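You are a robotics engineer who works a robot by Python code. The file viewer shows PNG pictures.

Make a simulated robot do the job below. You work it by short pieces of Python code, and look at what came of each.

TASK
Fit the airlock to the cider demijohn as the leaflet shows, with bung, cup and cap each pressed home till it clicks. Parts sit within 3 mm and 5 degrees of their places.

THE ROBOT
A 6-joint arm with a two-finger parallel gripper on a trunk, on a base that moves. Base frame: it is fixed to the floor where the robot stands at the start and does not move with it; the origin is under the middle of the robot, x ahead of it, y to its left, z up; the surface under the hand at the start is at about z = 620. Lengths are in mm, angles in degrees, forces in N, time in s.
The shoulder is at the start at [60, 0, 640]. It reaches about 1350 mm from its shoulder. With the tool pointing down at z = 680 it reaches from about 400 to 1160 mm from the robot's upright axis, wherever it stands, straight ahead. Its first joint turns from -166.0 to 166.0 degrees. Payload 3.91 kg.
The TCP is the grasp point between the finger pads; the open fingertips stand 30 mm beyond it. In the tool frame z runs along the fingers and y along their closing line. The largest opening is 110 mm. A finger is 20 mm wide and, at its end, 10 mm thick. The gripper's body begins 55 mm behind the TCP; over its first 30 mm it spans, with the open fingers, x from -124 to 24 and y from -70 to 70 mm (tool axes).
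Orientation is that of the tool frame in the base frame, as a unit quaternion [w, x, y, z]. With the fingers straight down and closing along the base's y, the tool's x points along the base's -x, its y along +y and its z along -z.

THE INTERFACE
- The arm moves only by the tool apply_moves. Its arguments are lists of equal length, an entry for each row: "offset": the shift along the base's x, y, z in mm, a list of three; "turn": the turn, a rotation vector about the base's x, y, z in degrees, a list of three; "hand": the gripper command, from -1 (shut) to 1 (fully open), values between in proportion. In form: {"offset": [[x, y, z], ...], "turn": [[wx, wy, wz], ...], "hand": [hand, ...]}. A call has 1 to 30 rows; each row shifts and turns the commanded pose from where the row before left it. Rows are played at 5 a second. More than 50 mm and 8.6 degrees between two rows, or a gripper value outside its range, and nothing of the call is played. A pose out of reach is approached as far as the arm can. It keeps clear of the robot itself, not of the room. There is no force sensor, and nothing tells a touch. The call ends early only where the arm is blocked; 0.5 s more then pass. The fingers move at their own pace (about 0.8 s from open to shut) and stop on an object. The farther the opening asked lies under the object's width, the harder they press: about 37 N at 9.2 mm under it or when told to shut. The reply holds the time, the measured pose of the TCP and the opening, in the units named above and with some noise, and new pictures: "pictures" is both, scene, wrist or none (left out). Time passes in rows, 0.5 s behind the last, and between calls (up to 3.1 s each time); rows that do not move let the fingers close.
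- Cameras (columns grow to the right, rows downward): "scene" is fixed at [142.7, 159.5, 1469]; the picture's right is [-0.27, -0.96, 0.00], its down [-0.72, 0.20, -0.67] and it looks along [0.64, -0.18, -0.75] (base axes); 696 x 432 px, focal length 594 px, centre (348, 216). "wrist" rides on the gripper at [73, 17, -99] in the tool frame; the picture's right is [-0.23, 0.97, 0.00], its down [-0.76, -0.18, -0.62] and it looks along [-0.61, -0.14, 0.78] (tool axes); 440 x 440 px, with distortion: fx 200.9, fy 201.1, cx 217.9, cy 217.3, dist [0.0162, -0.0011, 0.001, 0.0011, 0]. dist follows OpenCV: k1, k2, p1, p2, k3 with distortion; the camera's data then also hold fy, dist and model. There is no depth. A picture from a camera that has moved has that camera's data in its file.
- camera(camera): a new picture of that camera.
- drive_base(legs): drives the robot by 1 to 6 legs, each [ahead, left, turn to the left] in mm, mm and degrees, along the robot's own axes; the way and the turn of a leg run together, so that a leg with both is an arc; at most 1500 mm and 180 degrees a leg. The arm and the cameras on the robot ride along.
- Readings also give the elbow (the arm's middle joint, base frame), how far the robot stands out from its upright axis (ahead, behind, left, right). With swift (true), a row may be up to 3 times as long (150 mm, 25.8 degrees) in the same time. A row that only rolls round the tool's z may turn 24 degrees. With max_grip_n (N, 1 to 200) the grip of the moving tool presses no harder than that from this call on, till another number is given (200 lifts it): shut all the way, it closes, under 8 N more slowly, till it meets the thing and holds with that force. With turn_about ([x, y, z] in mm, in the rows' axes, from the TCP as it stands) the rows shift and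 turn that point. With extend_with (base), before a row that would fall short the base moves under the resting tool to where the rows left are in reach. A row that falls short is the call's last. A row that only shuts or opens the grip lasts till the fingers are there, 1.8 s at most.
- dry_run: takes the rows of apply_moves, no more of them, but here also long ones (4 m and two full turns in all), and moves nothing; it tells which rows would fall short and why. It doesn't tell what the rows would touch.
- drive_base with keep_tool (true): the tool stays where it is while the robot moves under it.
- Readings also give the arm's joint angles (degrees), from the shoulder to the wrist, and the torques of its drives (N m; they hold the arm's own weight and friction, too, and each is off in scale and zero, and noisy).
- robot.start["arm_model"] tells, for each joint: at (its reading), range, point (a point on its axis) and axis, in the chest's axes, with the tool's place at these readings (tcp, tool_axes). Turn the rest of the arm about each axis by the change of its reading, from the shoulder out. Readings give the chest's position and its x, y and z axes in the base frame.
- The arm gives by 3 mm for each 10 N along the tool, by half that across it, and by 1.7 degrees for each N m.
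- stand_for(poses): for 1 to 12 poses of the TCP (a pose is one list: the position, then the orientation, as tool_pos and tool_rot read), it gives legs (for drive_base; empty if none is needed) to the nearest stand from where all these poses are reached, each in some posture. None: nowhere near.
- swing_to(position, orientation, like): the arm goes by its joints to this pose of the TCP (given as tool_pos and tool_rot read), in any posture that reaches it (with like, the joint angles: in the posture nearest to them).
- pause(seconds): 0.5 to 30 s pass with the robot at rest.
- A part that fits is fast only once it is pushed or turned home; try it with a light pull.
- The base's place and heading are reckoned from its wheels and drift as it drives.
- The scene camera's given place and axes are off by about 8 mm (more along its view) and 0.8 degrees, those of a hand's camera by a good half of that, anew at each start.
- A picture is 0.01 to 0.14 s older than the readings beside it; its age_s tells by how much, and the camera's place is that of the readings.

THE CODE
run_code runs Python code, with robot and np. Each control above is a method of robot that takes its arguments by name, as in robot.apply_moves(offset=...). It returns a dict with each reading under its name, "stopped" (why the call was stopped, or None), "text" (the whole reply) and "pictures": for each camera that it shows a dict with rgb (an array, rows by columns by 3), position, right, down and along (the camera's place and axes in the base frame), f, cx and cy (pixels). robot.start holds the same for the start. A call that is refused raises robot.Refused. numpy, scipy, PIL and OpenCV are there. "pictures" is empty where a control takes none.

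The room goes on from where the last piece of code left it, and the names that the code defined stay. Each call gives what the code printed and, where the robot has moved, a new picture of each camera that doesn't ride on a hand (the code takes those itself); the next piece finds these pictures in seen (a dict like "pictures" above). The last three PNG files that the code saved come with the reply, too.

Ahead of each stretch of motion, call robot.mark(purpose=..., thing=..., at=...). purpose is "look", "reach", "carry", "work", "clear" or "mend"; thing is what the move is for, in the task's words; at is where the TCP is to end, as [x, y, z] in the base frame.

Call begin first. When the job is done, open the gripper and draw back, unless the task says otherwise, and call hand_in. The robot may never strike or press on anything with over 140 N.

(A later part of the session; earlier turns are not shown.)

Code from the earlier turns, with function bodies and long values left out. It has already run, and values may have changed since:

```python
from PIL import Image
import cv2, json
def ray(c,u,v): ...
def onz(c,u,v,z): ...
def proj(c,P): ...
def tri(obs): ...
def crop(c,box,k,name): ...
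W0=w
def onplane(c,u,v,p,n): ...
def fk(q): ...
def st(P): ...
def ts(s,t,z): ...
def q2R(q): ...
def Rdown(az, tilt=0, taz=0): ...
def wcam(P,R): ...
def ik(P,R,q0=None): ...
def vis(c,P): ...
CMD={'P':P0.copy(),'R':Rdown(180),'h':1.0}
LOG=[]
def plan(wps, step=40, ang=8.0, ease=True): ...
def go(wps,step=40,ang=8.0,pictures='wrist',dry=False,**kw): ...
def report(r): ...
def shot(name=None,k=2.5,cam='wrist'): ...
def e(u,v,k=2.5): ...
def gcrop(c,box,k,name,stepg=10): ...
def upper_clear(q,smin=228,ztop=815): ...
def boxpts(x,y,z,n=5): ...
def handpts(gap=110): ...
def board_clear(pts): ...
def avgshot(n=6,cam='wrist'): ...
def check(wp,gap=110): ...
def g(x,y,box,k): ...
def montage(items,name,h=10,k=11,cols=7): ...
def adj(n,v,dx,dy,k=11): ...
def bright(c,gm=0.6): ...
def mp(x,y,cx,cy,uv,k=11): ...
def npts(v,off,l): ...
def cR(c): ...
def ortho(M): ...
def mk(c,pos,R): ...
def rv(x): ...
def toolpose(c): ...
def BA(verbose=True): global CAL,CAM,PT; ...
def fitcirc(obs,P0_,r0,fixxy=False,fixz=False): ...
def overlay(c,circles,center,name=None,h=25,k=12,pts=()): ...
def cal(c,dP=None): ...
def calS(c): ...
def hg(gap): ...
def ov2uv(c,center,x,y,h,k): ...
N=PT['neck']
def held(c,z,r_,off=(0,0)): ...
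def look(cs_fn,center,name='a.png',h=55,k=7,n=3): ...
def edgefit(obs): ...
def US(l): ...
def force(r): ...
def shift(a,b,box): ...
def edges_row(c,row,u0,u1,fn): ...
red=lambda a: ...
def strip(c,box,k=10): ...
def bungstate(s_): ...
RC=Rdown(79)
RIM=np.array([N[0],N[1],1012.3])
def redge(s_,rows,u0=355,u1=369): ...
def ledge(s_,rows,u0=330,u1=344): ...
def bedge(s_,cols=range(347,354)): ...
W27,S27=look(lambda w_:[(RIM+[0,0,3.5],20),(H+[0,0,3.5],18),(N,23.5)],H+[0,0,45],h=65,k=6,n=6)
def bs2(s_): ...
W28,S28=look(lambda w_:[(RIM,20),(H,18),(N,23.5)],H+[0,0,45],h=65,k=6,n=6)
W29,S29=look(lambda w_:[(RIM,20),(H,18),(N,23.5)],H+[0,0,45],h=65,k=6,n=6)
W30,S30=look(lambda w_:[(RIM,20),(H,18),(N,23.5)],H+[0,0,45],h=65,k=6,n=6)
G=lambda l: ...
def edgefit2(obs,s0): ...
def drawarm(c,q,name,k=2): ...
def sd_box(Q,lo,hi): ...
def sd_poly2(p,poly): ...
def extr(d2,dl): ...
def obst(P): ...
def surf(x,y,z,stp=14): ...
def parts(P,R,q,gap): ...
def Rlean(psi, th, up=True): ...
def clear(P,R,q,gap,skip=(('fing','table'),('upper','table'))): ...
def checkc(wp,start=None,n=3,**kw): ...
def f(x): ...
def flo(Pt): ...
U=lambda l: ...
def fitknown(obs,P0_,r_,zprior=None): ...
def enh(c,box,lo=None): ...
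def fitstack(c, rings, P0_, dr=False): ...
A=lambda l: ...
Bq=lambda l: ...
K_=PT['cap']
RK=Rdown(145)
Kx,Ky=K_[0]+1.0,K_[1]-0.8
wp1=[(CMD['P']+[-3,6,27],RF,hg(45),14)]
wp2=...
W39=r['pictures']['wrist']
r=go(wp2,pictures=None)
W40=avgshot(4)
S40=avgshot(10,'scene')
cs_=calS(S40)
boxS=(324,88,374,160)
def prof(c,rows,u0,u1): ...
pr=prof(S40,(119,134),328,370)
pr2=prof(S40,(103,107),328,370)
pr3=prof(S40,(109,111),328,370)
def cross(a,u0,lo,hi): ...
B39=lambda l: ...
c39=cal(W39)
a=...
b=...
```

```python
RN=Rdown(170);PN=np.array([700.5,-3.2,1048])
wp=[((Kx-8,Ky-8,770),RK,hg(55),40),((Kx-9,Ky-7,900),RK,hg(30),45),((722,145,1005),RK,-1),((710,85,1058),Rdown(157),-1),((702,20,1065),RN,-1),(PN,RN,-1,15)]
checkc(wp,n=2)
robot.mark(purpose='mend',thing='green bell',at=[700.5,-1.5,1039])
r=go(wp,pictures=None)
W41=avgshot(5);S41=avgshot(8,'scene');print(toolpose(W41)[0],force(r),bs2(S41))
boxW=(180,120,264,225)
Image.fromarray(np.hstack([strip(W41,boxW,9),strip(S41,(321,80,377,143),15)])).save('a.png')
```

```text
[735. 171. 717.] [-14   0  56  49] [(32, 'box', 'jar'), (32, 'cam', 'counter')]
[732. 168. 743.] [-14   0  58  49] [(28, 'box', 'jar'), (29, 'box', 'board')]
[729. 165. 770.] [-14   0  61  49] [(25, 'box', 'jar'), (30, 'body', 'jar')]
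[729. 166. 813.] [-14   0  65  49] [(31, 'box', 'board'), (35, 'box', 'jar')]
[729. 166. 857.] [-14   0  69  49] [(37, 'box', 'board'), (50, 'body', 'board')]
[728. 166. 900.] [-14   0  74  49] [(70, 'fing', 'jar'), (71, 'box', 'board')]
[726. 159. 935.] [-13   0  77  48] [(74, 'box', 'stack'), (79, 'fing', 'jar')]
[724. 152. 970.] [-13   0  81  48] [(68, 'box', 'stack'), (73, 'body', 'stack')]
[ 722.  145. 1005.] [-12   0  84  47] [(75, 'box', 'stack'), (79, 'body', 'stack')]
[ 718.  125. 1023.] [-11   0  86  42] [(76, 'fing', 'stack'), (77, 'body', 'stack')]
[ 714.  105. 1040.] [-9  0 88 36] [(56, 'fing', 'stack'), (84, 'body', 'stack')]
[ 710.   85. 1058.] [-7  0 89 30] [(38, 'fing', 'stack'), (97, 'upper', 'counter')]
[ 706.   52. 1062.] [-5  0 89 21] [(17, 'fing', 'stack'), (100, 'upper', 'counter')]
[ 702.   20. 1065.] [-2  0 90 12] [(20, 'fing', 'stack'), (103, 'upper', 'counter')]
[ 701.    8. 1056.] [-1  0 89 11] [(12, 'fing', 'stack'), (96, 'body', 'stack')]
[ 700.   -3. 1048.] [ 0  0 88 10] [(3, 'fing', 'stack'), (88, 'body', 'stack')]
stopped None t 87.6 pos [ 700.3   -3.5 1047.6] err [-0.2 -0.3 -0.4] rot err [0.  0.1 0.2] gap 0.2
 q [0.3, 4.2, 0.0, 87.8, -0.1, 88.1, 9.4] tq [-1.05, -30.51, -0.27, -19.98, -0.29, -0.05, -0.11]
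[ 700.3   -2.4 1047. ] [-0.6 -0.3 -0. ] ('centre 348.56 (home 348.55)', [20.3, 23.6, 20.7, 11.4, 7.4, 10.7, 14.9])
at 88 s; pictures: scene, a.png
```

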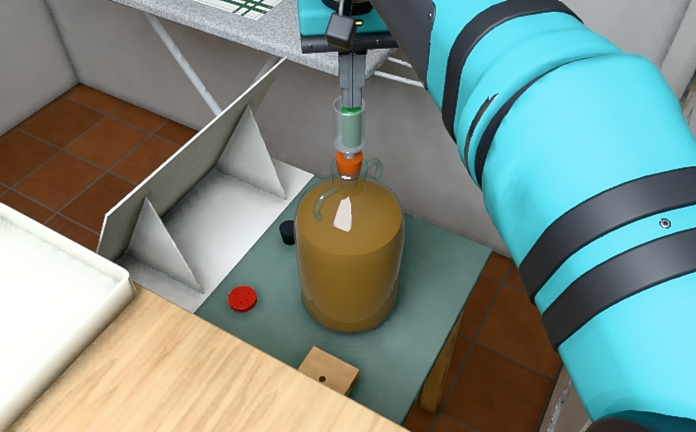

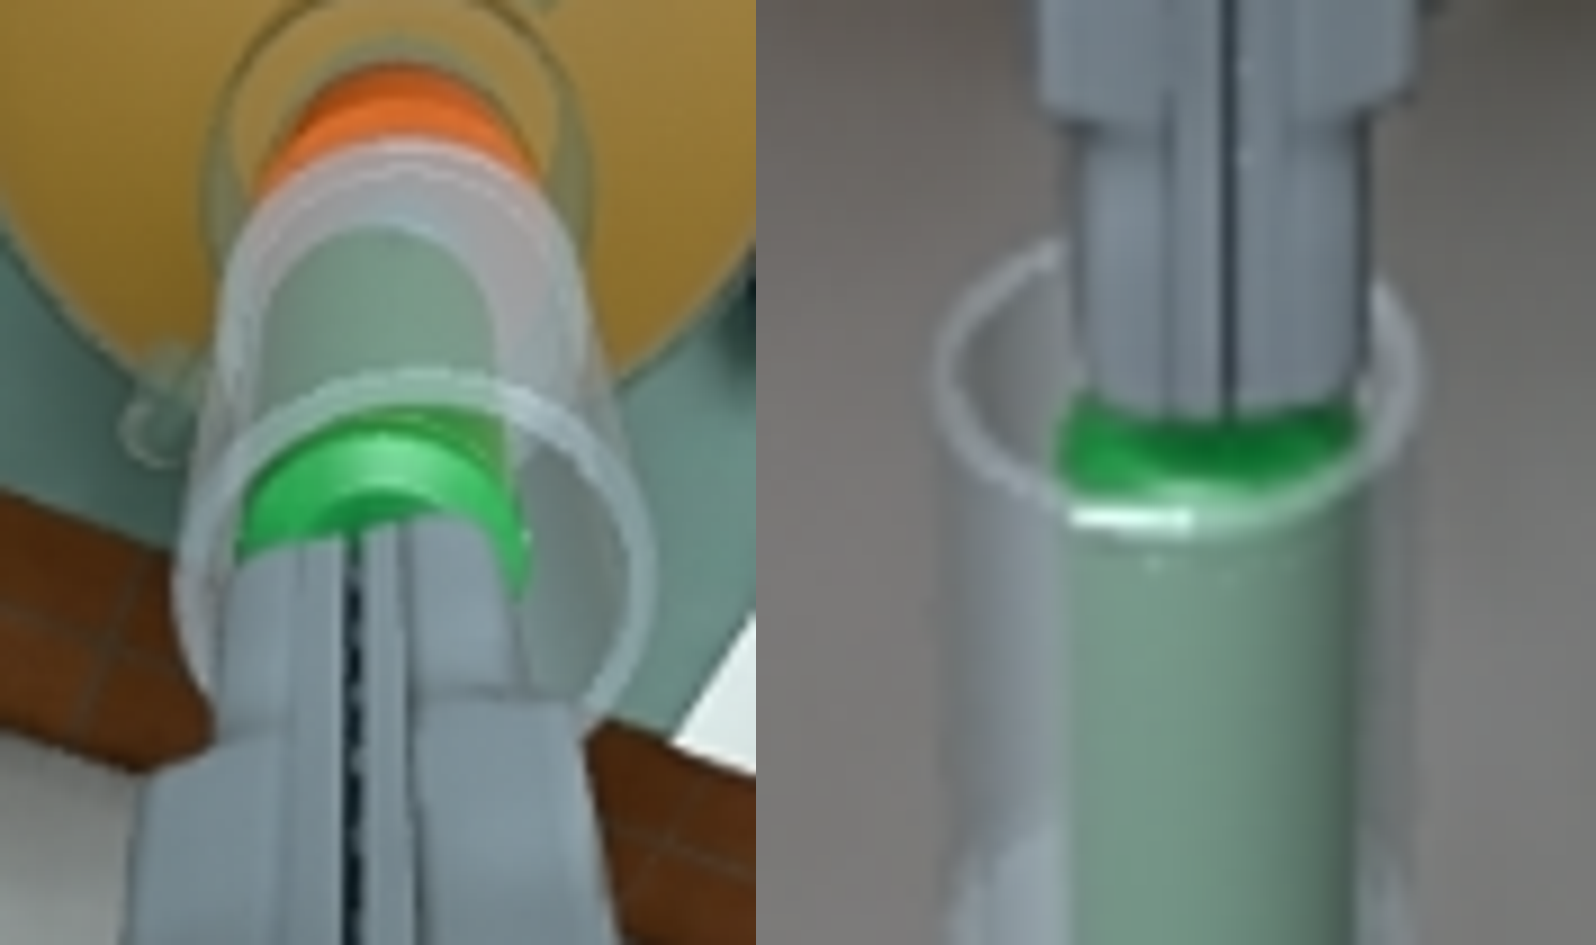

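```python
p=CMD['P']+[0.1,1.5,0]
r=go([(p+[0,0,-2],RN,-1),(p+[0,0,-7],RN,-1,2.5)],pictures=None);print(force(r))
n=0
while force(r)[2]<2.2 and n<6:
    r=go([(CMD['P']+[0,0,-1.2],RN,-1)],pictures=None);print(force(r));n+=1
def bell_u(s_,rows):
    pr=prof(s_,rows,328,370);Rr=pr[:,0]
    a=pr[:,1]-pr[:,0]
    i=np.argmin(np.diff(Rr[8:20]))+8;d=np.diff(Rr);w_=np.clip(-d[i-1:i+2],0,None);l=328+i+.5+(w_@[-1,0,1])/w_.sum()
    j=np.argmax(d[26:36])+26;w_=np.clip(d[j-1:j+2],0,None);rr=328+j+.5+(w_@[-1,0,1])/w_.sum()
    return round(l,2),round(rr,2),'off mm %.2f'%(((l+rr)/2-348.58)*1.23)
W42=avgshot(5);S42=avgshot(8,'scene');print(bs2(S42),[bell_u(s_,rw) for s_ in(S40,S42) for rw in((118,124),(132,138))])
Image.fromarray(np.hstack([strip(W42,boxW,9),strip(S42,(321,88,377,151),15)])).save('a.png')
```

```text
stopped None t 88.6 pos [ 700.6   -1.  1042.9] err [0.  0.7 1.9] rot err [-0.1  0.1  0.2] gap 0.2
 q [0.1, 4.1, 0.0, 88.4, -0.1, 87.6, 9.6] tq [-1.17, -28.81, -0.97, -18.52, -0.18, -0.21, -0.1]
[-1.3 -0.8  2.6]
('centre 348.56 (home 348.55)', [20.9, 23.6, 20.9, 11.3, 7.3, 10.9, 15.4]) [(np.float64(340.83), np.float64(361.5), 'off mm 3.18'), (np.float64(341.01), np.float64(360.74), 'off mm 2.82'), (np.float64(341.19), np.float64(360.98), 'off mm 3.08'), (np.float64(341.21), np.float64(360.71), 'off mm 2.92')]
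at 89 s; pictures: scene, a.png
```

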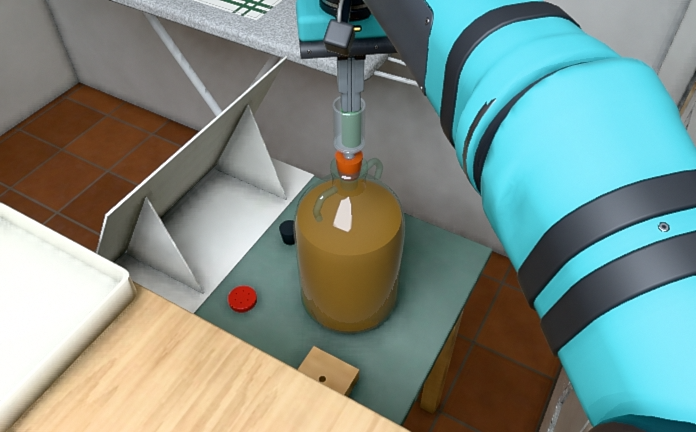

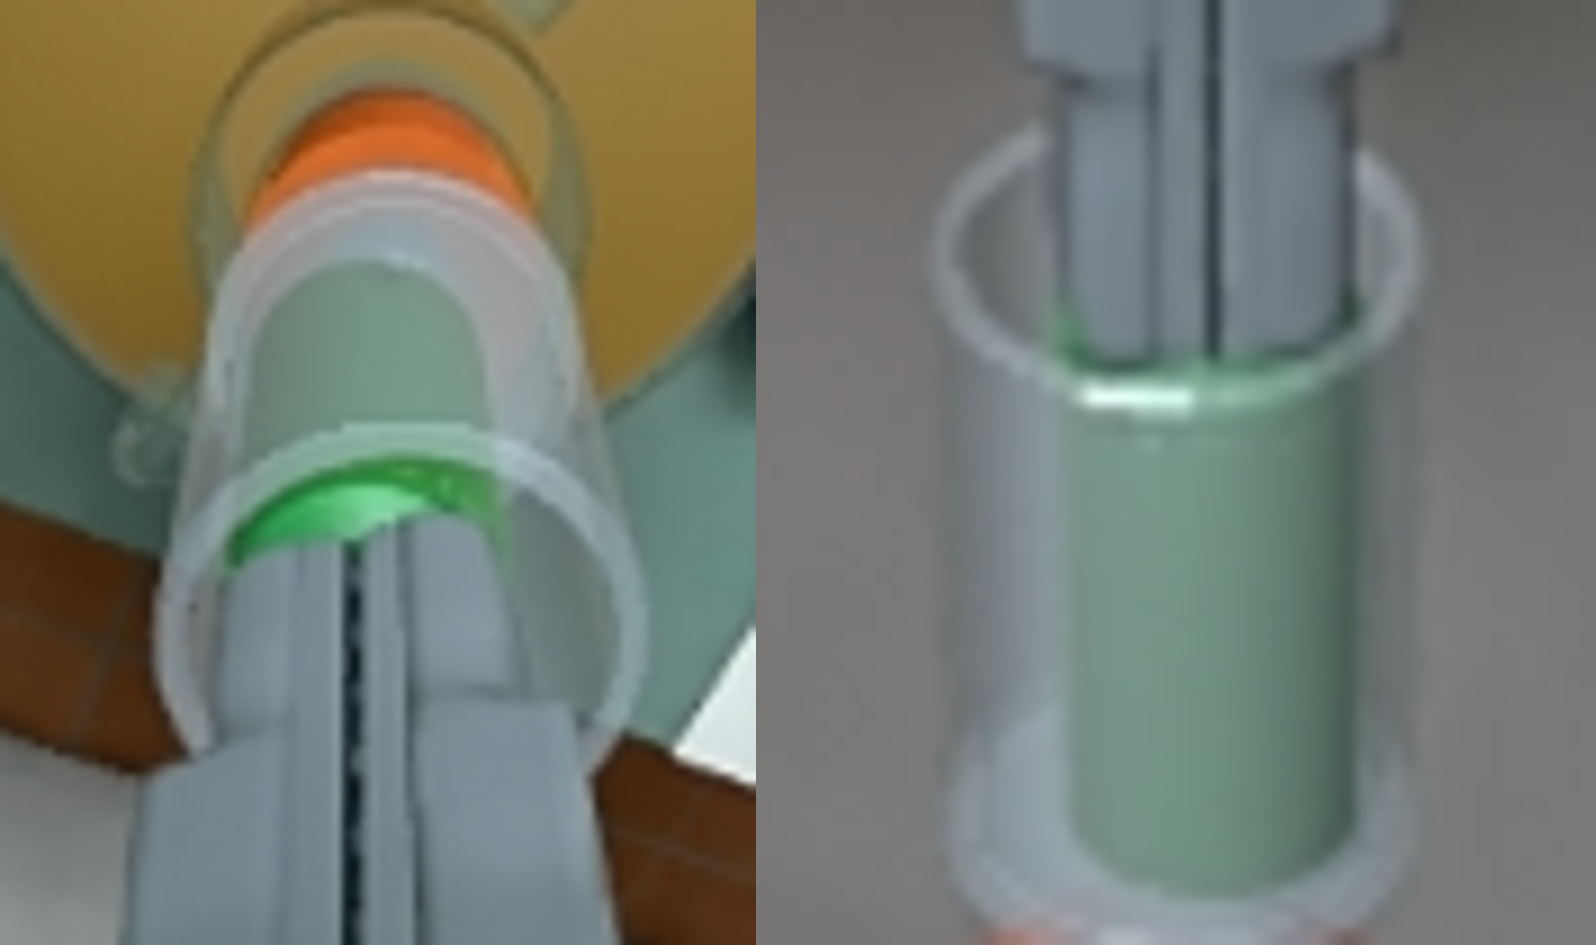

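```python
robot.mark(purpose='mend',thing='green bell',at=(CMD['P']+[0.4,3.3,0]).tolist())
r=go([(CMD['P']+[0.4,3.3,0],RN,-1,0.9)],pictures=None);print(force(r))
W43=avgshot(5);S43=avgshot(8,'scene');print(bs2(S43),[bell_u(S43,rw) for rw in((118,124),(132,138))])
Image.fromarray(np.hstack([strip(W43,boxW,9),strip(S43,(321,88,377,151),15)])).save('a.png')
```

```text
stopped None t 89.8 pos [ 699.8    0.4 1043.6] err [-1.2 -1.2  2.6] rot err [-0.3  0.3  0.4] gap 0.2
 q [-0.2, 4.1, 0.0, 88.3, -0.3, 87.6, 9.9] tq [-2.26, -26.98, -0.53, -18.46, 0.13, 0.04, -0.11]
[-0.6 -2.4  3.8]
('centre 348.56 (home 348.55)', [20.1, 23.7, 21.0, 12.0, 7.4, 10.9, 15.6]) [(np.float64(339.67), np.float64(359.7), 'off mm 1.36'), (np.float64(340.62), np.float64(360.47), 'off mm 2.42')]
at 90 s; pictures: scene, a.png
```

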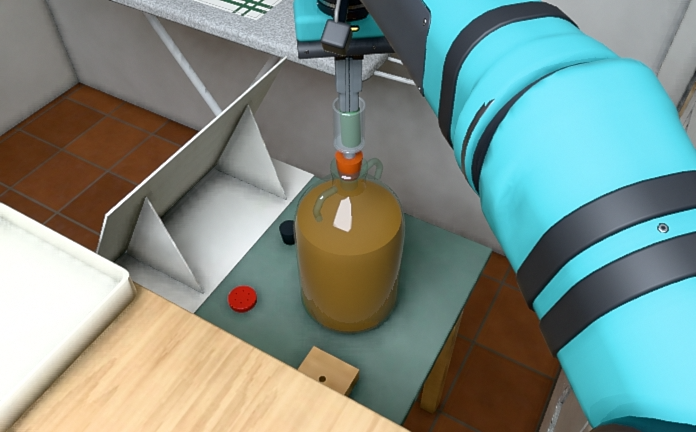

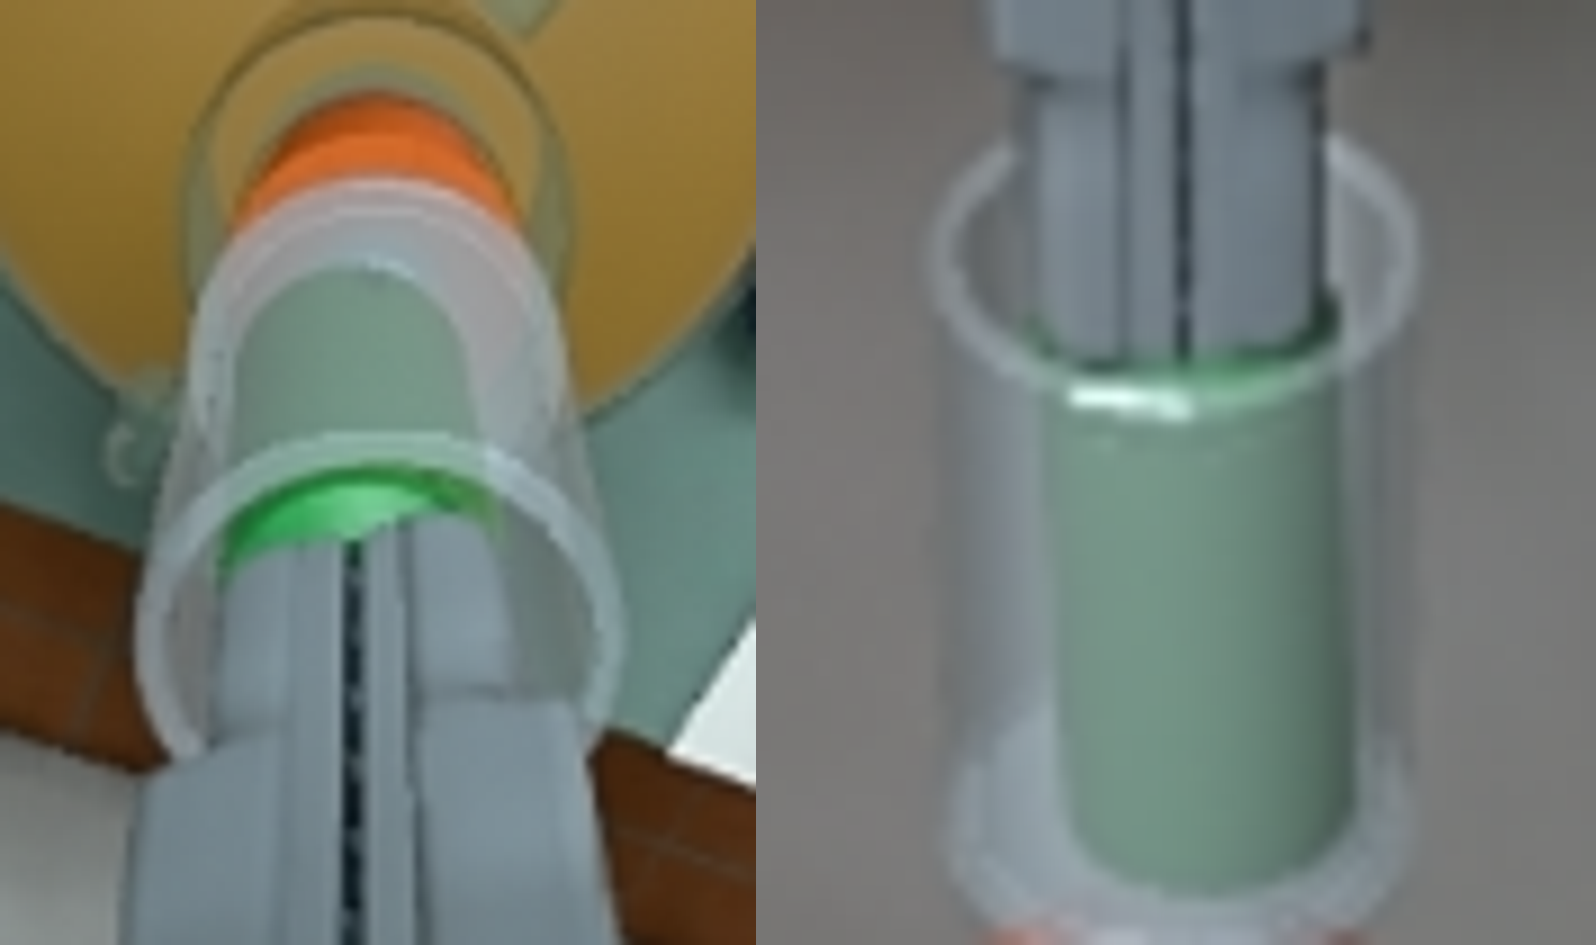

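```python
p=CMD['P']+[2.7,-1.2,0.4]
r=go([(p,RN,-1,1.0),(p,Rdown(163),-1)],ang=2.5,pictures=None);print(force(r))
def bellshow(name='a.png'):
    w_=avgshot(5);s_=avgshot(8,'scene');print(bs2(s_),[bell_u(s_,rw) for rw in((118,124),(132,138))])
    Image.fromarray(np.hstack([strip(w_,boxW,9),strip(s_,(321,88,377,151),15)])).save(name);return w_,s_
W44,S44=bellshow()
```

```text
stopped None t 91.3 pos [ 700.8    0.1 1041.7] err [-2.9 -0.3  0.3] rot err [-0.2  0.   0.1] gap 0.2
 q [-0.1, 4.2, 0.0, 88.3, -0.1, 87.4, 17.0] tq [-0.34, -28.77, -0.62, -19.34, -0.22, -0.21, -0.14]
[-1.5 -0.4  1.7]
('centre 348.56 (home 348.55)', [21.3, 24.1, 21.1, 12.0, 7.4, 10.9, 15.3]) [(np.float64(338.5), np.float64(358.5), 'off mm -0.10'), (np.float64(338.87), np.float64(358.44), 'off mm 0.09')]
at 91 s; pictures: scene, a.png
```

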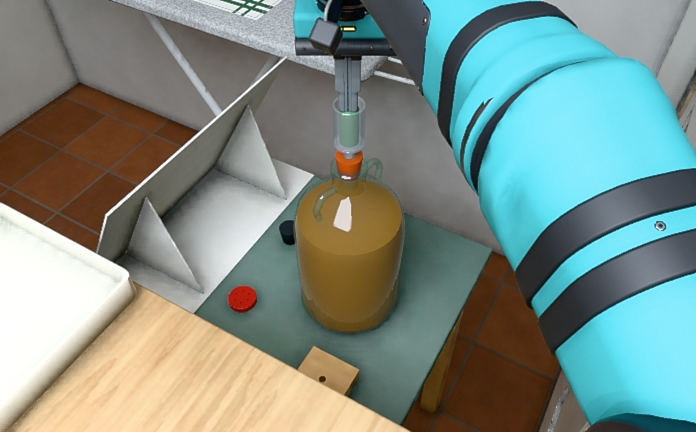

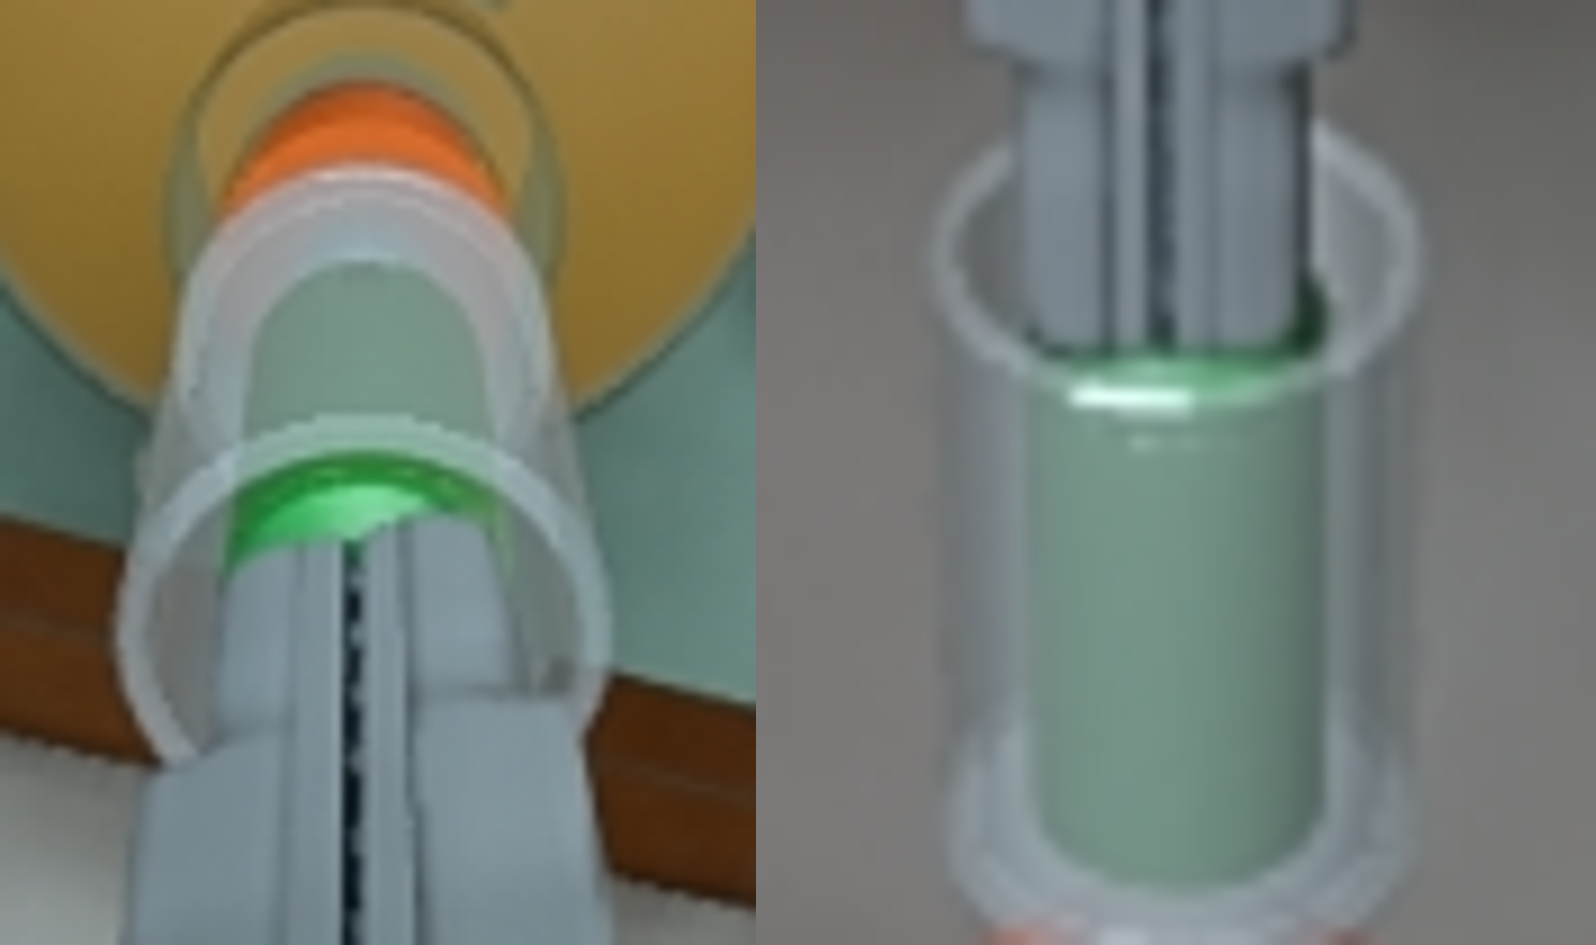

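```python
p=CMD['P'].copy()
robot.mark(purpose='clear',thing='green bell',at=[702,2,1064])
r=go([(p+[-1,0,3],None,-1,1.5),((702,2,1064),None,-1,10)],pictures=None);print(force(r))
W45,S45=bellshow()
```

```text
stopped None t 92.8 pos [ 700.5    2.2 1064. ] err [-1.5  0.2  0. ] rot err [-0.2  0.   0.1] gap 0.2
 q [-0.3, 4.1, 0.0, 86.1, -0.1, 89.6, 17.1] tq [-1.4, -30.27, -0.83, -20.13, -0.21, -0.03, -0.13]
[-0.6 -0.8 -0.1]
('centre 348.56 (home 348.55)', [21.0, 23.7, 20.9, 11.7, 7.6, 11.0, 15.0]) [(np.float64(338.5), np.float64(358.5), 'off mm -0.10'), (np.float64(338.9), np.float64(358.45), 'off mm 0.11')]
at 93 s; pictures: scene, a.png
```

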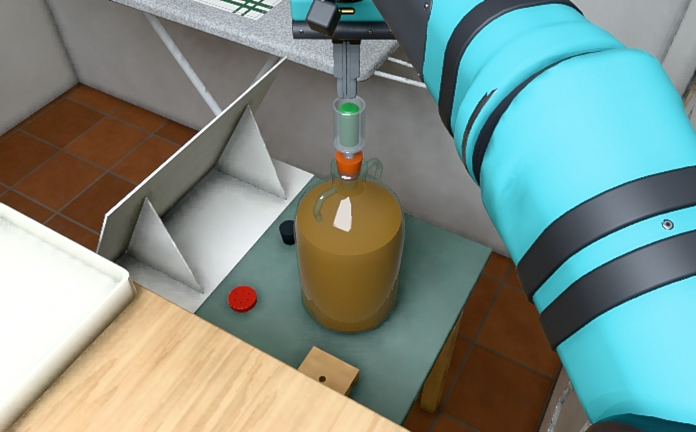

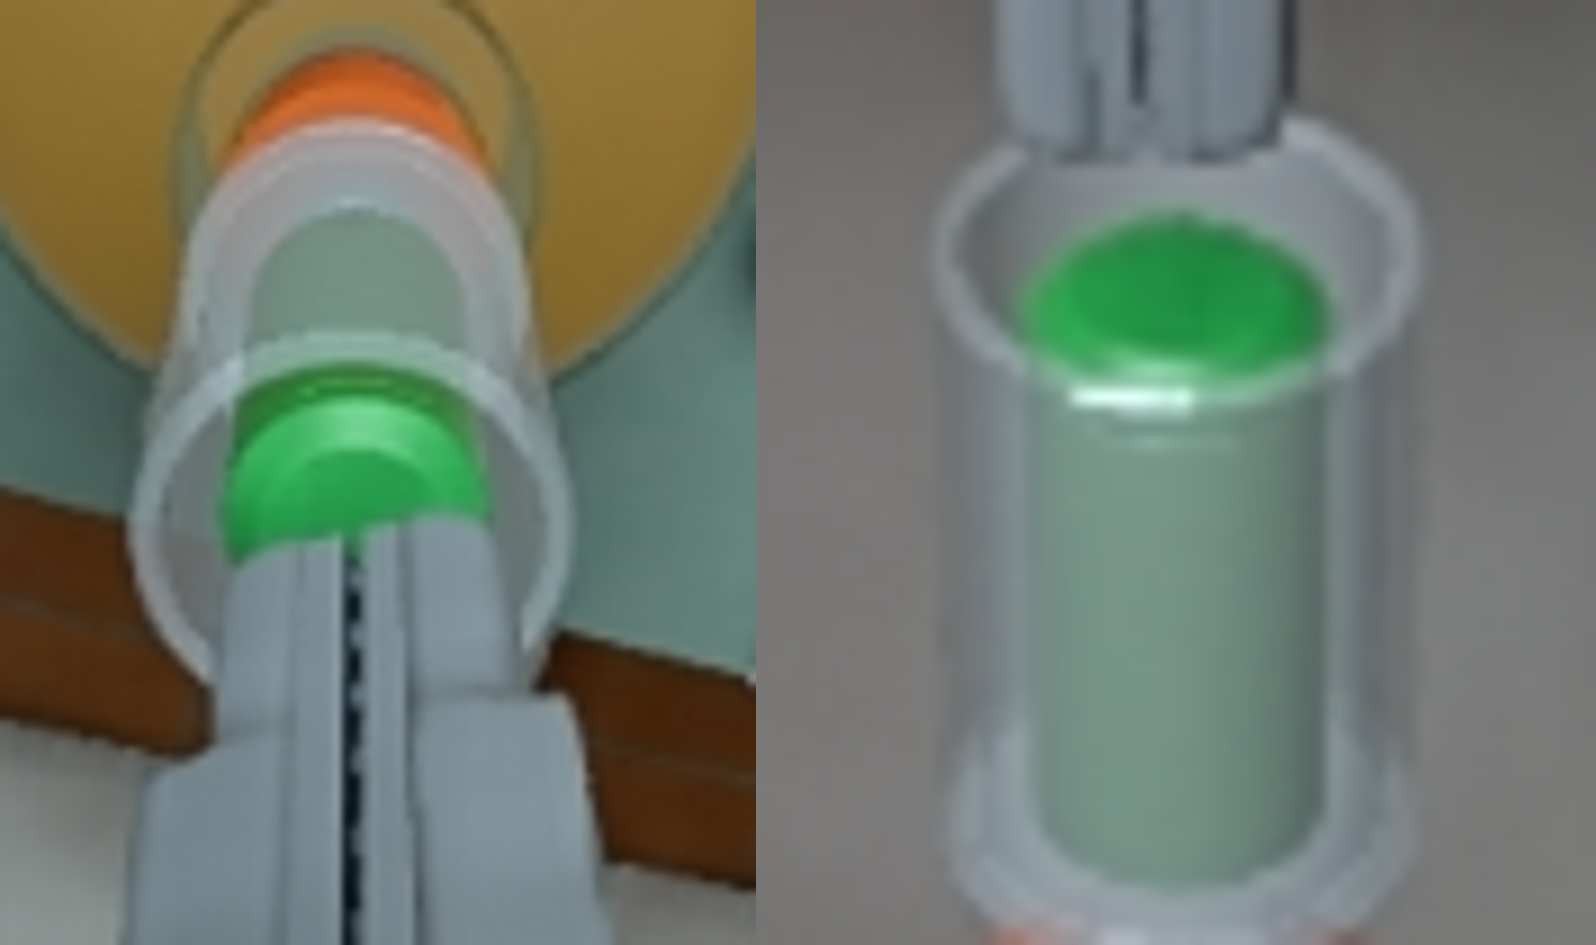

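```python
def vedge(s_,cols,v0,v1):
    a=s_['rgb'][v0:v1,cols[0]:cols[1]].astype(float).mean(1);a=a[:,1]-(a[:,0]+a[:,2])/2;return a.round().astype(int)
for nm,s_,cols in(('S40',S40,(349,354)),('S45',S45,(347,351))): print(nm,vedge(s_,cols,98,108),vedge(s_,cols,143,152))
def cmp(c1,c2):
    o=[]
    for v0,v1 in((99,106),(144,151)):
        e_=[]
        for s_,cols in(c1,c2):
            a=vedge(s_,cols,v0,v1).astype(float);a=(a-a[0])/(a[-1]-a[0]);e_.append(v0+(1-a).sum())
        o.append(round(e_[1]-e_[0],2))
    return o
print('edge shift px (top,bottom)',cmp((S40,(349,354)),(S45,(347,351))))
print('px per mm away',(proj(cs_,[700,0,960])-proj(cs_,[699.04,0.27,960])).round(2))
```

```text
S40 [  2   1   2  10  34  70  97 107 110 110] [22 22 22 20 14  7  2  1  0]
S45 [ 2  1  4 15 39 67 84 90 92 92] [22 21 20 17 10  4  2  1  0]
edge shift px (top,bottom) [np.float64(-0.33), np.float64(-0.46)]
px per mm away [[-0.  -0.5]]
at 93 s; pictures: none, as the robot has not moved
```

```python
Kx,Ky=737.9,174.2
wp=[((708,75,1062),Rdown(155),hg(25)),((722,150,1005),RK,hg(55)),((Kx-9,Ky-7,900),RK,hg(64),45),((Kx-8,Ky-8,770),RK,hg(64),45),((Kx,Ky,690),RK,hg(64),28),((Kx,Ky,668),RK,hg(64),12)]
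robot.mark(purpose='reach',thing='red cap',at=[Kx,Ky,651])
r=go(wp,pictures=None,max_grip_n=200)
W46=avgshot(4);print(toolpose(W46)[0])
overlay(cal(W46),[(K_,23),([K_[0],K_[1],619.5],23.5),(K_,12)],K_,'a.png',h=55,k=8)
```

```text
stopped None t 96.6 pos [737.2 174.5 668.7] err [-0.7  0.3  0.7] rot err [-0.1  0.1  0.3] gap 63.8
 q [-14.4, 19.4, 0.0, 109.3, 0.1, 51.2, 49.1] tq [-0.62, -42.05, -0.58, -17.22, -0.22, 0.03, -0.17]
[737.7 174.8 669.6]
at 97 s; pictures: scene, a.png
```

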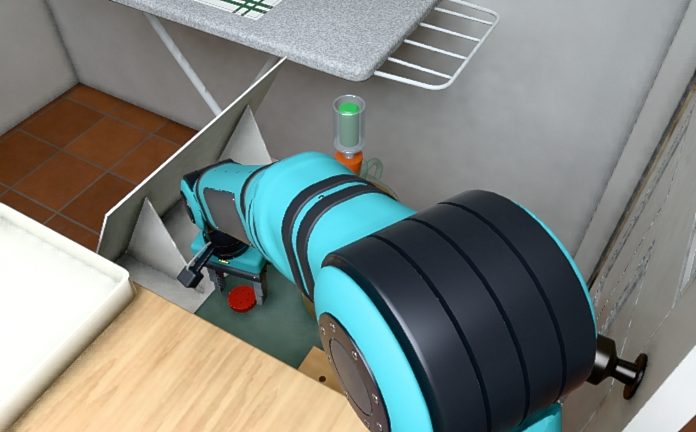

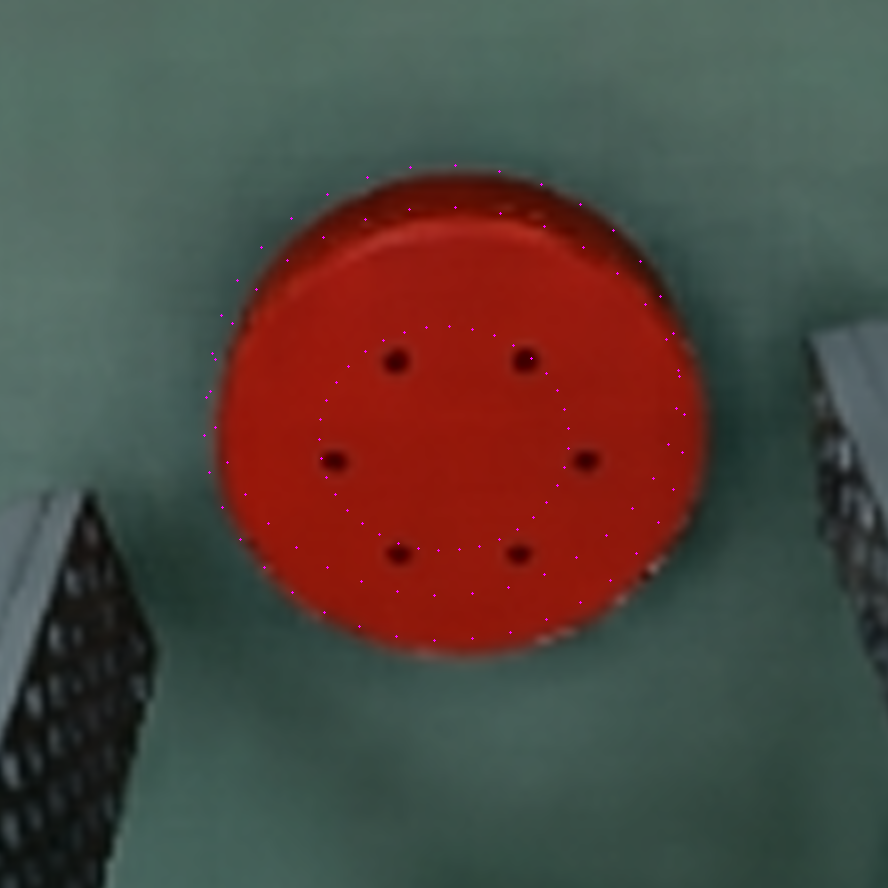

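```python
tgt=np.array([Kx+0.5,Ky,650.7])
r=go([(tgt,RK,hg(60),6),(tgt,RK,hg(60)),(tgt,RK,-1)],pictures=None)
W47=avgshot(4);print(toolpose(W47)[0])
overlay(cal(W47),[(K_,23.5),([K_[0],K_[1],619.5],23.5),(K_,12)],K_,'a.png',h=55,k=8)
```

```text
stopped None t 98.4 pos [737.8 175.9 651.5] err [-0.6  1.7  0.8] rot err [-0.1 -0.1  0.2] gap 45.5
 q [-14.6, 20.3, 0.0, 110.1, -0.3, 49.3, 49.5] tq [-0.54, -41.73, -1.2, -16.5, -0.41, -0.02, -0.06]
[738.  177.6 650.8]
at 98 s; pictures: scene, a.png
```

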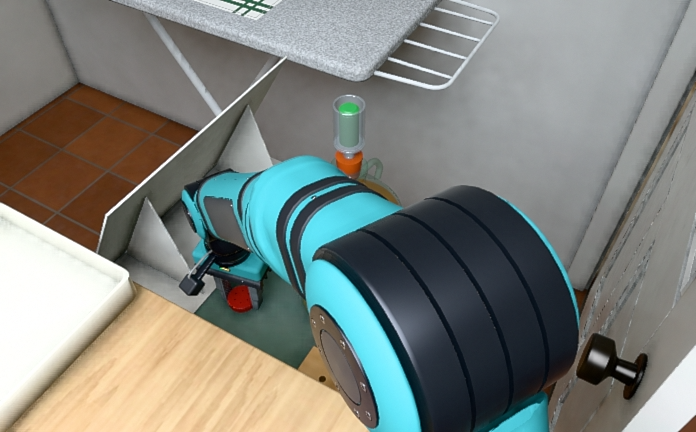

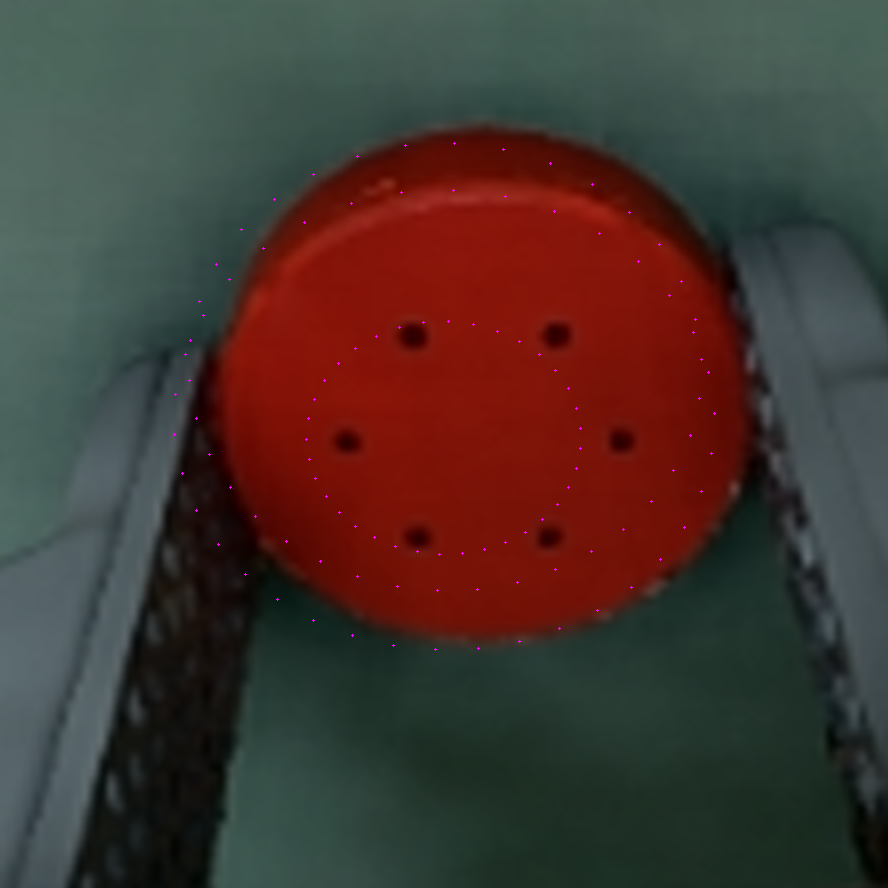

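```python
PC=np.array([700.6,-1.6,1051.5])
wp=[((Kx,Ky,675),RK,-1,13),((Kx-8,Ky-8,770),RK,-1,35),((Kx-9,Ky-7,900),RK,-1,45),((724,155,1000),Rdown(138),-1),((712,95,1062),Rdown(112),-1),((702,15,1076),Rdown(85),-1),((700.6,-1.6,1068),RC,-1),(PC,RC,-1,8.5)]
checkc(wp,n=2)
robot.mark(purpose='carry',thing='red cap',at=[PC[0],PC[1],1038])
r=go(wp,pictures=None)
W48=avgshot(6);S48=avgshot(8,'scene');print(toolpose(W48)[0],force(r),bs2(S48))
boxW2=(175,115,270,225);boxS2=(319,72,380,143)
Image.fromarray(np.hstack([strip(W48,boxW2,9),strip(S48,boxS2,14)[:990]])).save('a.png')
```

```text
[738. 174. 663.] [-14   0  51  49] [(32, 'cam', 'counter'), (36, 'wrist', 'board')]
[738. 174. 675.] [-14   0  52  49] [(31, 'cam', 'counter'), (33, 'wrist', 'board')]
[735. 172. 707.] [-14   0  55  49] [(31, 'cam', 'counter'), (33, 'box', 'jar')]
[733. 169. 738.] [-14   0  58  49] [(29, 'box', 'jar'), (30, 'box', 'board')]
[730. 166. 770.] [-14   0  61  49] [(26, 'box', 'jar'), (29, 'box', 'board')]
[730. 167. 813.] [-14   0  65  49] [(30, 'box', 'board'), (36, 'box', 'jar')]
[729. 167. 857.] [-14   0  69  49] [(36, 'box', 'board'), (49, 'body', 'board')]
[729. 167. 900.] [-14   0  74  49] [(71, 'box', 'board'), (72, 'fing', 'jar')]
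[727. 163. 933.] [-14   0  77  51] [(75, 'box', 'stack'), (80, 'fing', 'board')]
[726. 159. 967.] [-13   0  80  53] [(67, 'box', 'stack'), (80, 'body', 'stack')]
[ 724.  155. 1000.] [-13   0  84  55] [(72, 'box', 'stack'), (86, 'body', 'stack')]
[ 721.  140. 1016.] [-12   0  85  60] [(67, 'box', 'stack'), (84, 'body', 'stack')]
[ 718.  125. 1031.] [-11   0  87  66] [(73, 'box', 'stack'), (79, 'fing', 'stack')]
[ 715.  110. 1046.] [-10   0  88  71] [(66, 'fing', 'stack'), (86, 'box', 'stack')]
[ 712.   95. 1062.] [-8  0 90 76] [(56, 'fing', 'stack'), (95, 'upper', 'counter')]
[ 710.   75. 1066.] [-7  0 90 81] [(42, 'fing', 'stack'), (98, 'upper', 'counter')]
[ 707.   55. 1069.] [-5  0 90 86] [(31, 'fing', 'stack'), (99, 'upper', 'counter')]
[ 704.   35. 1072.] [-3  0 91 91] [(28, 'fing', 'stack'), (101, 'upper', 'counter')]
[ 702.   15. 1076.] [-1  0 91 96] [(31, 'fing', 'stack'), (103, 'upper', 'counter')]
[ 701.   -2. 1068.] [  0   0  90 101] [(23, 'fing', 'stack'), (104, 'upper', 'counter')]
[ 701.   -2. 1060.] [  0   0  89 101] [(15, 'fing', 'stack'), (100, 'body', 'stack')]
[ 701.   -2. 1052.] [  0   0  88 101] [(6, 'fing', 'stack'), (92, 'body', 'stack')]
stopped None t 103.3 pos [ 699.6   -0.8 1052.9] err [-1.   0.8  1.4] rot err [-0.1  0.2 -0. ] gap 45.5
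 q [0.1, 4.0, 0.0, 87.5, -0.2, 88.6, 100.9] tq [-1.03, -30.64, -1.11, -20.04, -0.42, 0.04, -0.11]
[ 699.8   -0.6 1052.3] [-0.2  0.2 -0.1] ('centre 348.56 (home 348.55)', [20.6, 23.7, 20.7, 11.7, 7.4, 11.0, 15.9])
at 103 s; pictures: scene, a.png
```

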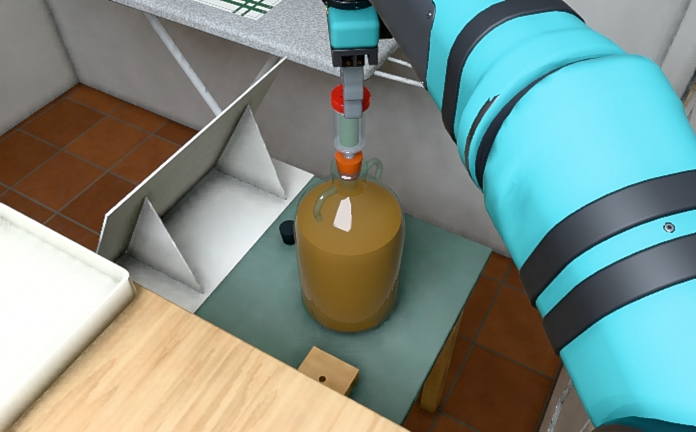

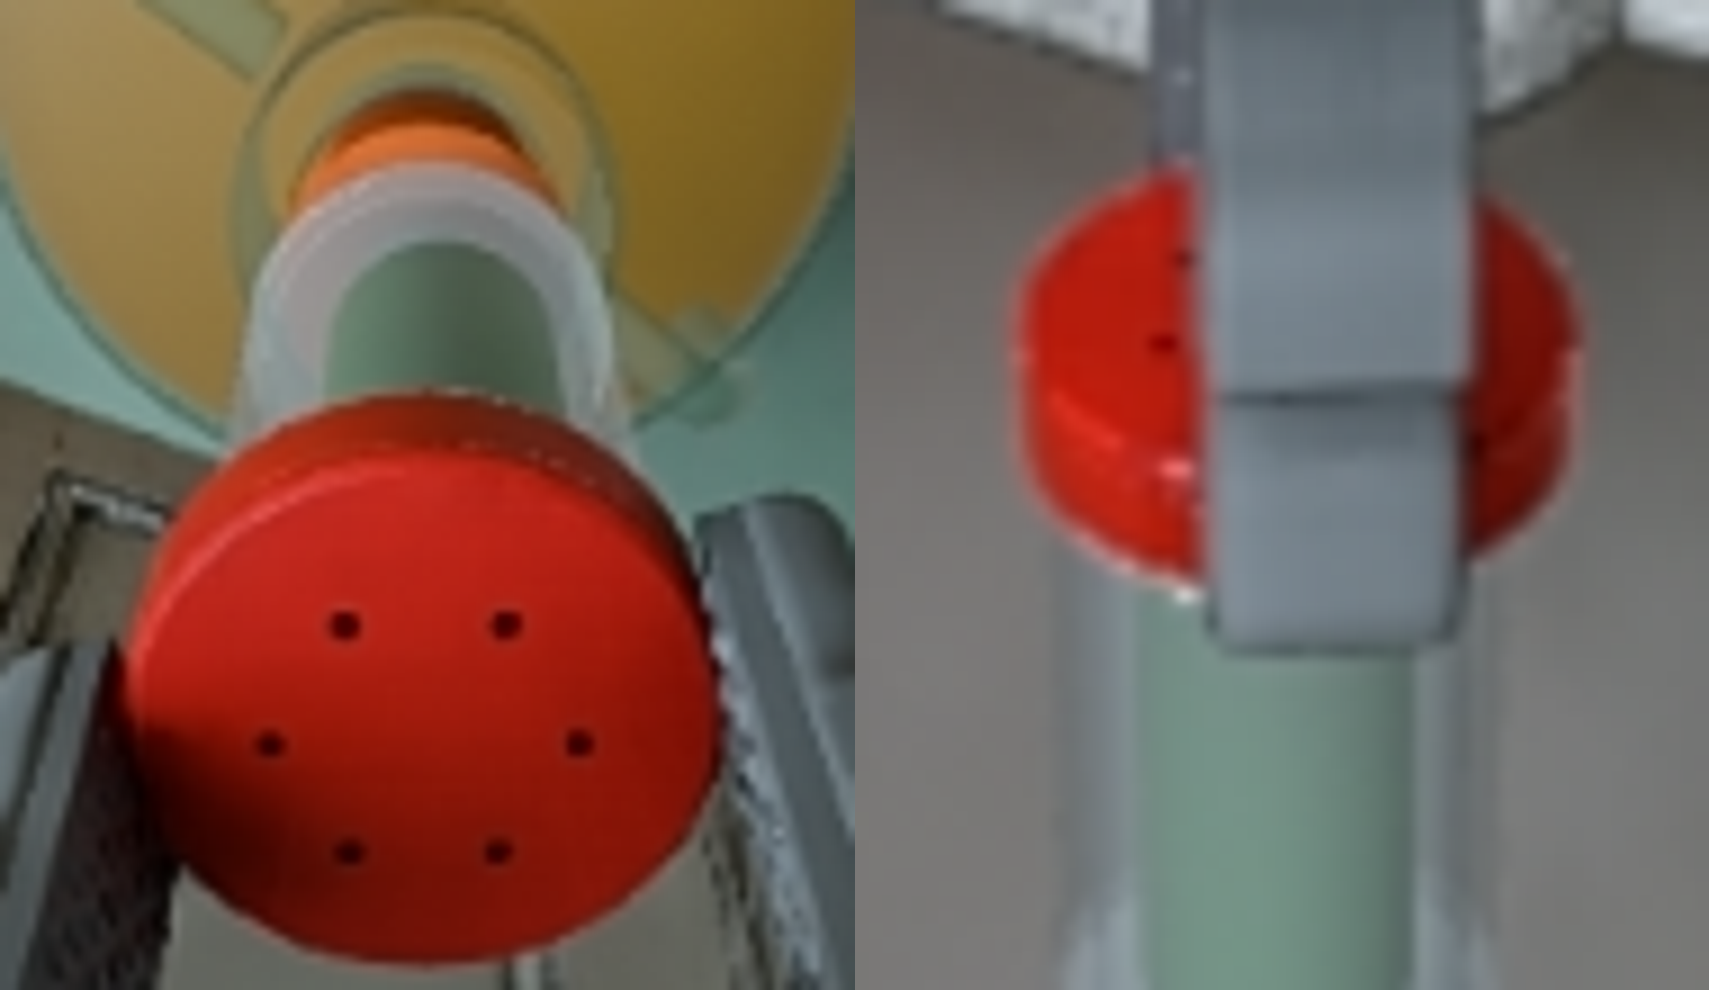

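```python
def cap_u(s_,rows):
    o=[]
    for r_ in range(*rows):
        a=s_['rgb'][r_,322:376].astype(float);a=a[:,0]-a[:,1];lo=np.median(np.r_[a[:3],a[-3:]]);e_=[]
        for rng in(list(range(0,20)),list(range(53,33,-1))):
            hi=max(a[rng[0]:rng[-1]:1 if rng[0]==0 else -1][:13]);th=lo+0.5*(hi-lo)
            for i,j in zip(rng[:-1],rng[1:]):
                if a[i]<th<=a[j]: e_.append(322+i+(j-i)*(th-a[i])/(a[j]-a[i]));break
        o.append(e_)
    o=np.mean(o,0);return o.round(2).tolist(),'off mm %.2f'%((o.mean()-348.52)*1.17)
print(cap_u(S48,(95,102)))
def ortho_view(c,z,half=45,res=0.25):
    # top view of plane z in the tool's own xy, from the calibrated mount
    Pt,Rt=toolpose(c);cc=cal(c);a=np.arange(-half,half,res);X,Y=np.meshgrid(a,a)
    ex=Rt[:,0]*[1,1,0];ey=Rt[:,1]*[1,1,0]
    P=np.r_[Pt[:2],z]+X[...,None]*ey-Y[...,None]*ex
    uv=proj(cc,P.reshape(-1,3)).reshape(*X.shape,2).astype(np.float32)
    return cv2.remap(c['rgb'],uv[...,0],uv[...,1],cv2.INTER_CUBIC)
def neck_y(c):
    im=cv2.cvtColor(ortho_view(c,915.7),cv2.COLOR_RGB2GRAY).astype(np.float32);return im
def reg(a,b):
    A_=neck_y(a);B_=neck_y(b);T=A_[40:150,60:300];Wm=np.float32([[1,0,60],[0,1,40]])
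    hp=lambda m:m-cv2.GaussianBlur(m,(0,0),8)
    cc,Wm=cv2.findTransformECC(hp(A_)[40:130,60:300].copy(),hp(B_),Wm,cv2.MOTION_TRANSLATION,(3,200,1e-6),None,5);return np.round([(Wm[0,2]-60)*.25,-(Wm[1,2]-40)*.25,cc],2).tolist()
for nm,w_ in dict(W27=W27,W28=W28,W30=W30,W48=W48).items(): print(nm,'neck in tool (y,x) rel. to W29',reg(W29,w_))
Image.fromarray(np.hstack([ortho_view(w_,915.7) for w_ in(W29,W30,W48)])).resize((1620,540)).save('a.png')
TCc=mk(W0,CAL['mP'],CAL['mR'])
hol=[g(x_,y_,boxW2,9) for x_,y_ in[(345,625),(506,624),(270,744),(580,743),(349,852),(497,851)]]
for z in(20,21.5,23):
    Pq=np.array([onplane(TCc,*uv,[0,0,z],[0,0,1]) for uv in hol]);print(z,Pq.mean(0).round(2).tolist(),np.linalg.norm(Pq-Pq.mean(0),axis=1).round(1))
```

```text
([330.41, 369.94], 'off mm 1.94')
W27 neck in tool (y,x) rel. to W29 [0.84, 0.52, 0.91]
W28 neck in tool (y,x) rel. to W29 [0.65, 0.2, 0.98]
W30 neck in tool (y,x) rel. to W29 [0.08, 0.49, 0.98]
W48 neck in tool (y,x) rel. to W29 [0.97, 1.1, 0.89]
20 [0.27, 0.05, 20.0] [11.7 11.8 11.8 11.9 11.8 11.7]
21.5 [-0.66, -0.15, 21.5] [11.9 12.  12.  12.  12.  11.9]
23 [-1.6, -0.35, 23.0] [12.  12.1 12.1 12.2 12.1 12. ]
at 103 s; pictures: a.png
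```

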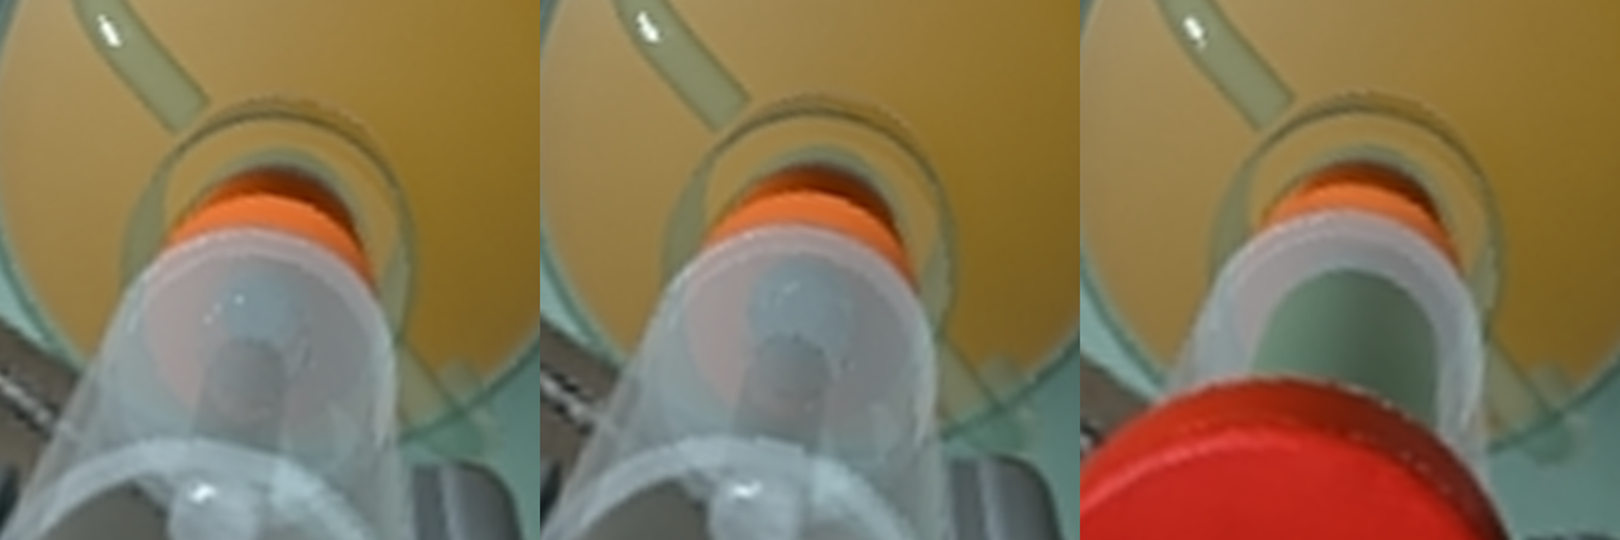

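```python
r=go([((701.9,0.0,1047.5),RC,-1,2.3)],pictures=None)
def capshow(rows):
    w_=avgshot(6);s_=avgshot(8,'scene');print('tcp',toolpose(w_)[0],'F',force(LOG[-1]),bs2(s_),cap_u(s_,rows),'neck',reg(W29,w_),[bell_u(s_,rw)[2] for rw in((124,130),(132,138))])
    Image.fromarray(np.hstack([strip(w_,boxW2,9),strip(s_,(319,80,380,151),14)[:990]])).save('a.png');return w_,s_
W49,S49=capshow((97,104))
```

```text
stopped None t 104.0 pos [ 700.5   -0.1 1048.1] err [-1.4 -0.1  0.6] rot err [-0.1  0.2  0.1] gap 45.5
 q [0.0, 4.2, 0.0, 87.7, -0.2, 88.2, 101.0] tq [-1.04, -29.67, -0.43, -20.16, -0.25, -0.01, -0.23]
tcp [ 701.7    0.4 1048.3] F [-0.6 -0.5  0.3] ('centre 348.56 (home 348.55)', [20.7, 23.9, 20.7, 11.6, 7.0, 10.9, 15.4]) ([328.89, 367.78], 'off mm -0.22') neck [-0.67, -0.21, 0.95] ['off mm 0.08', 'off mm 0.11']
at 104 s; pictures: scene, a.png
```

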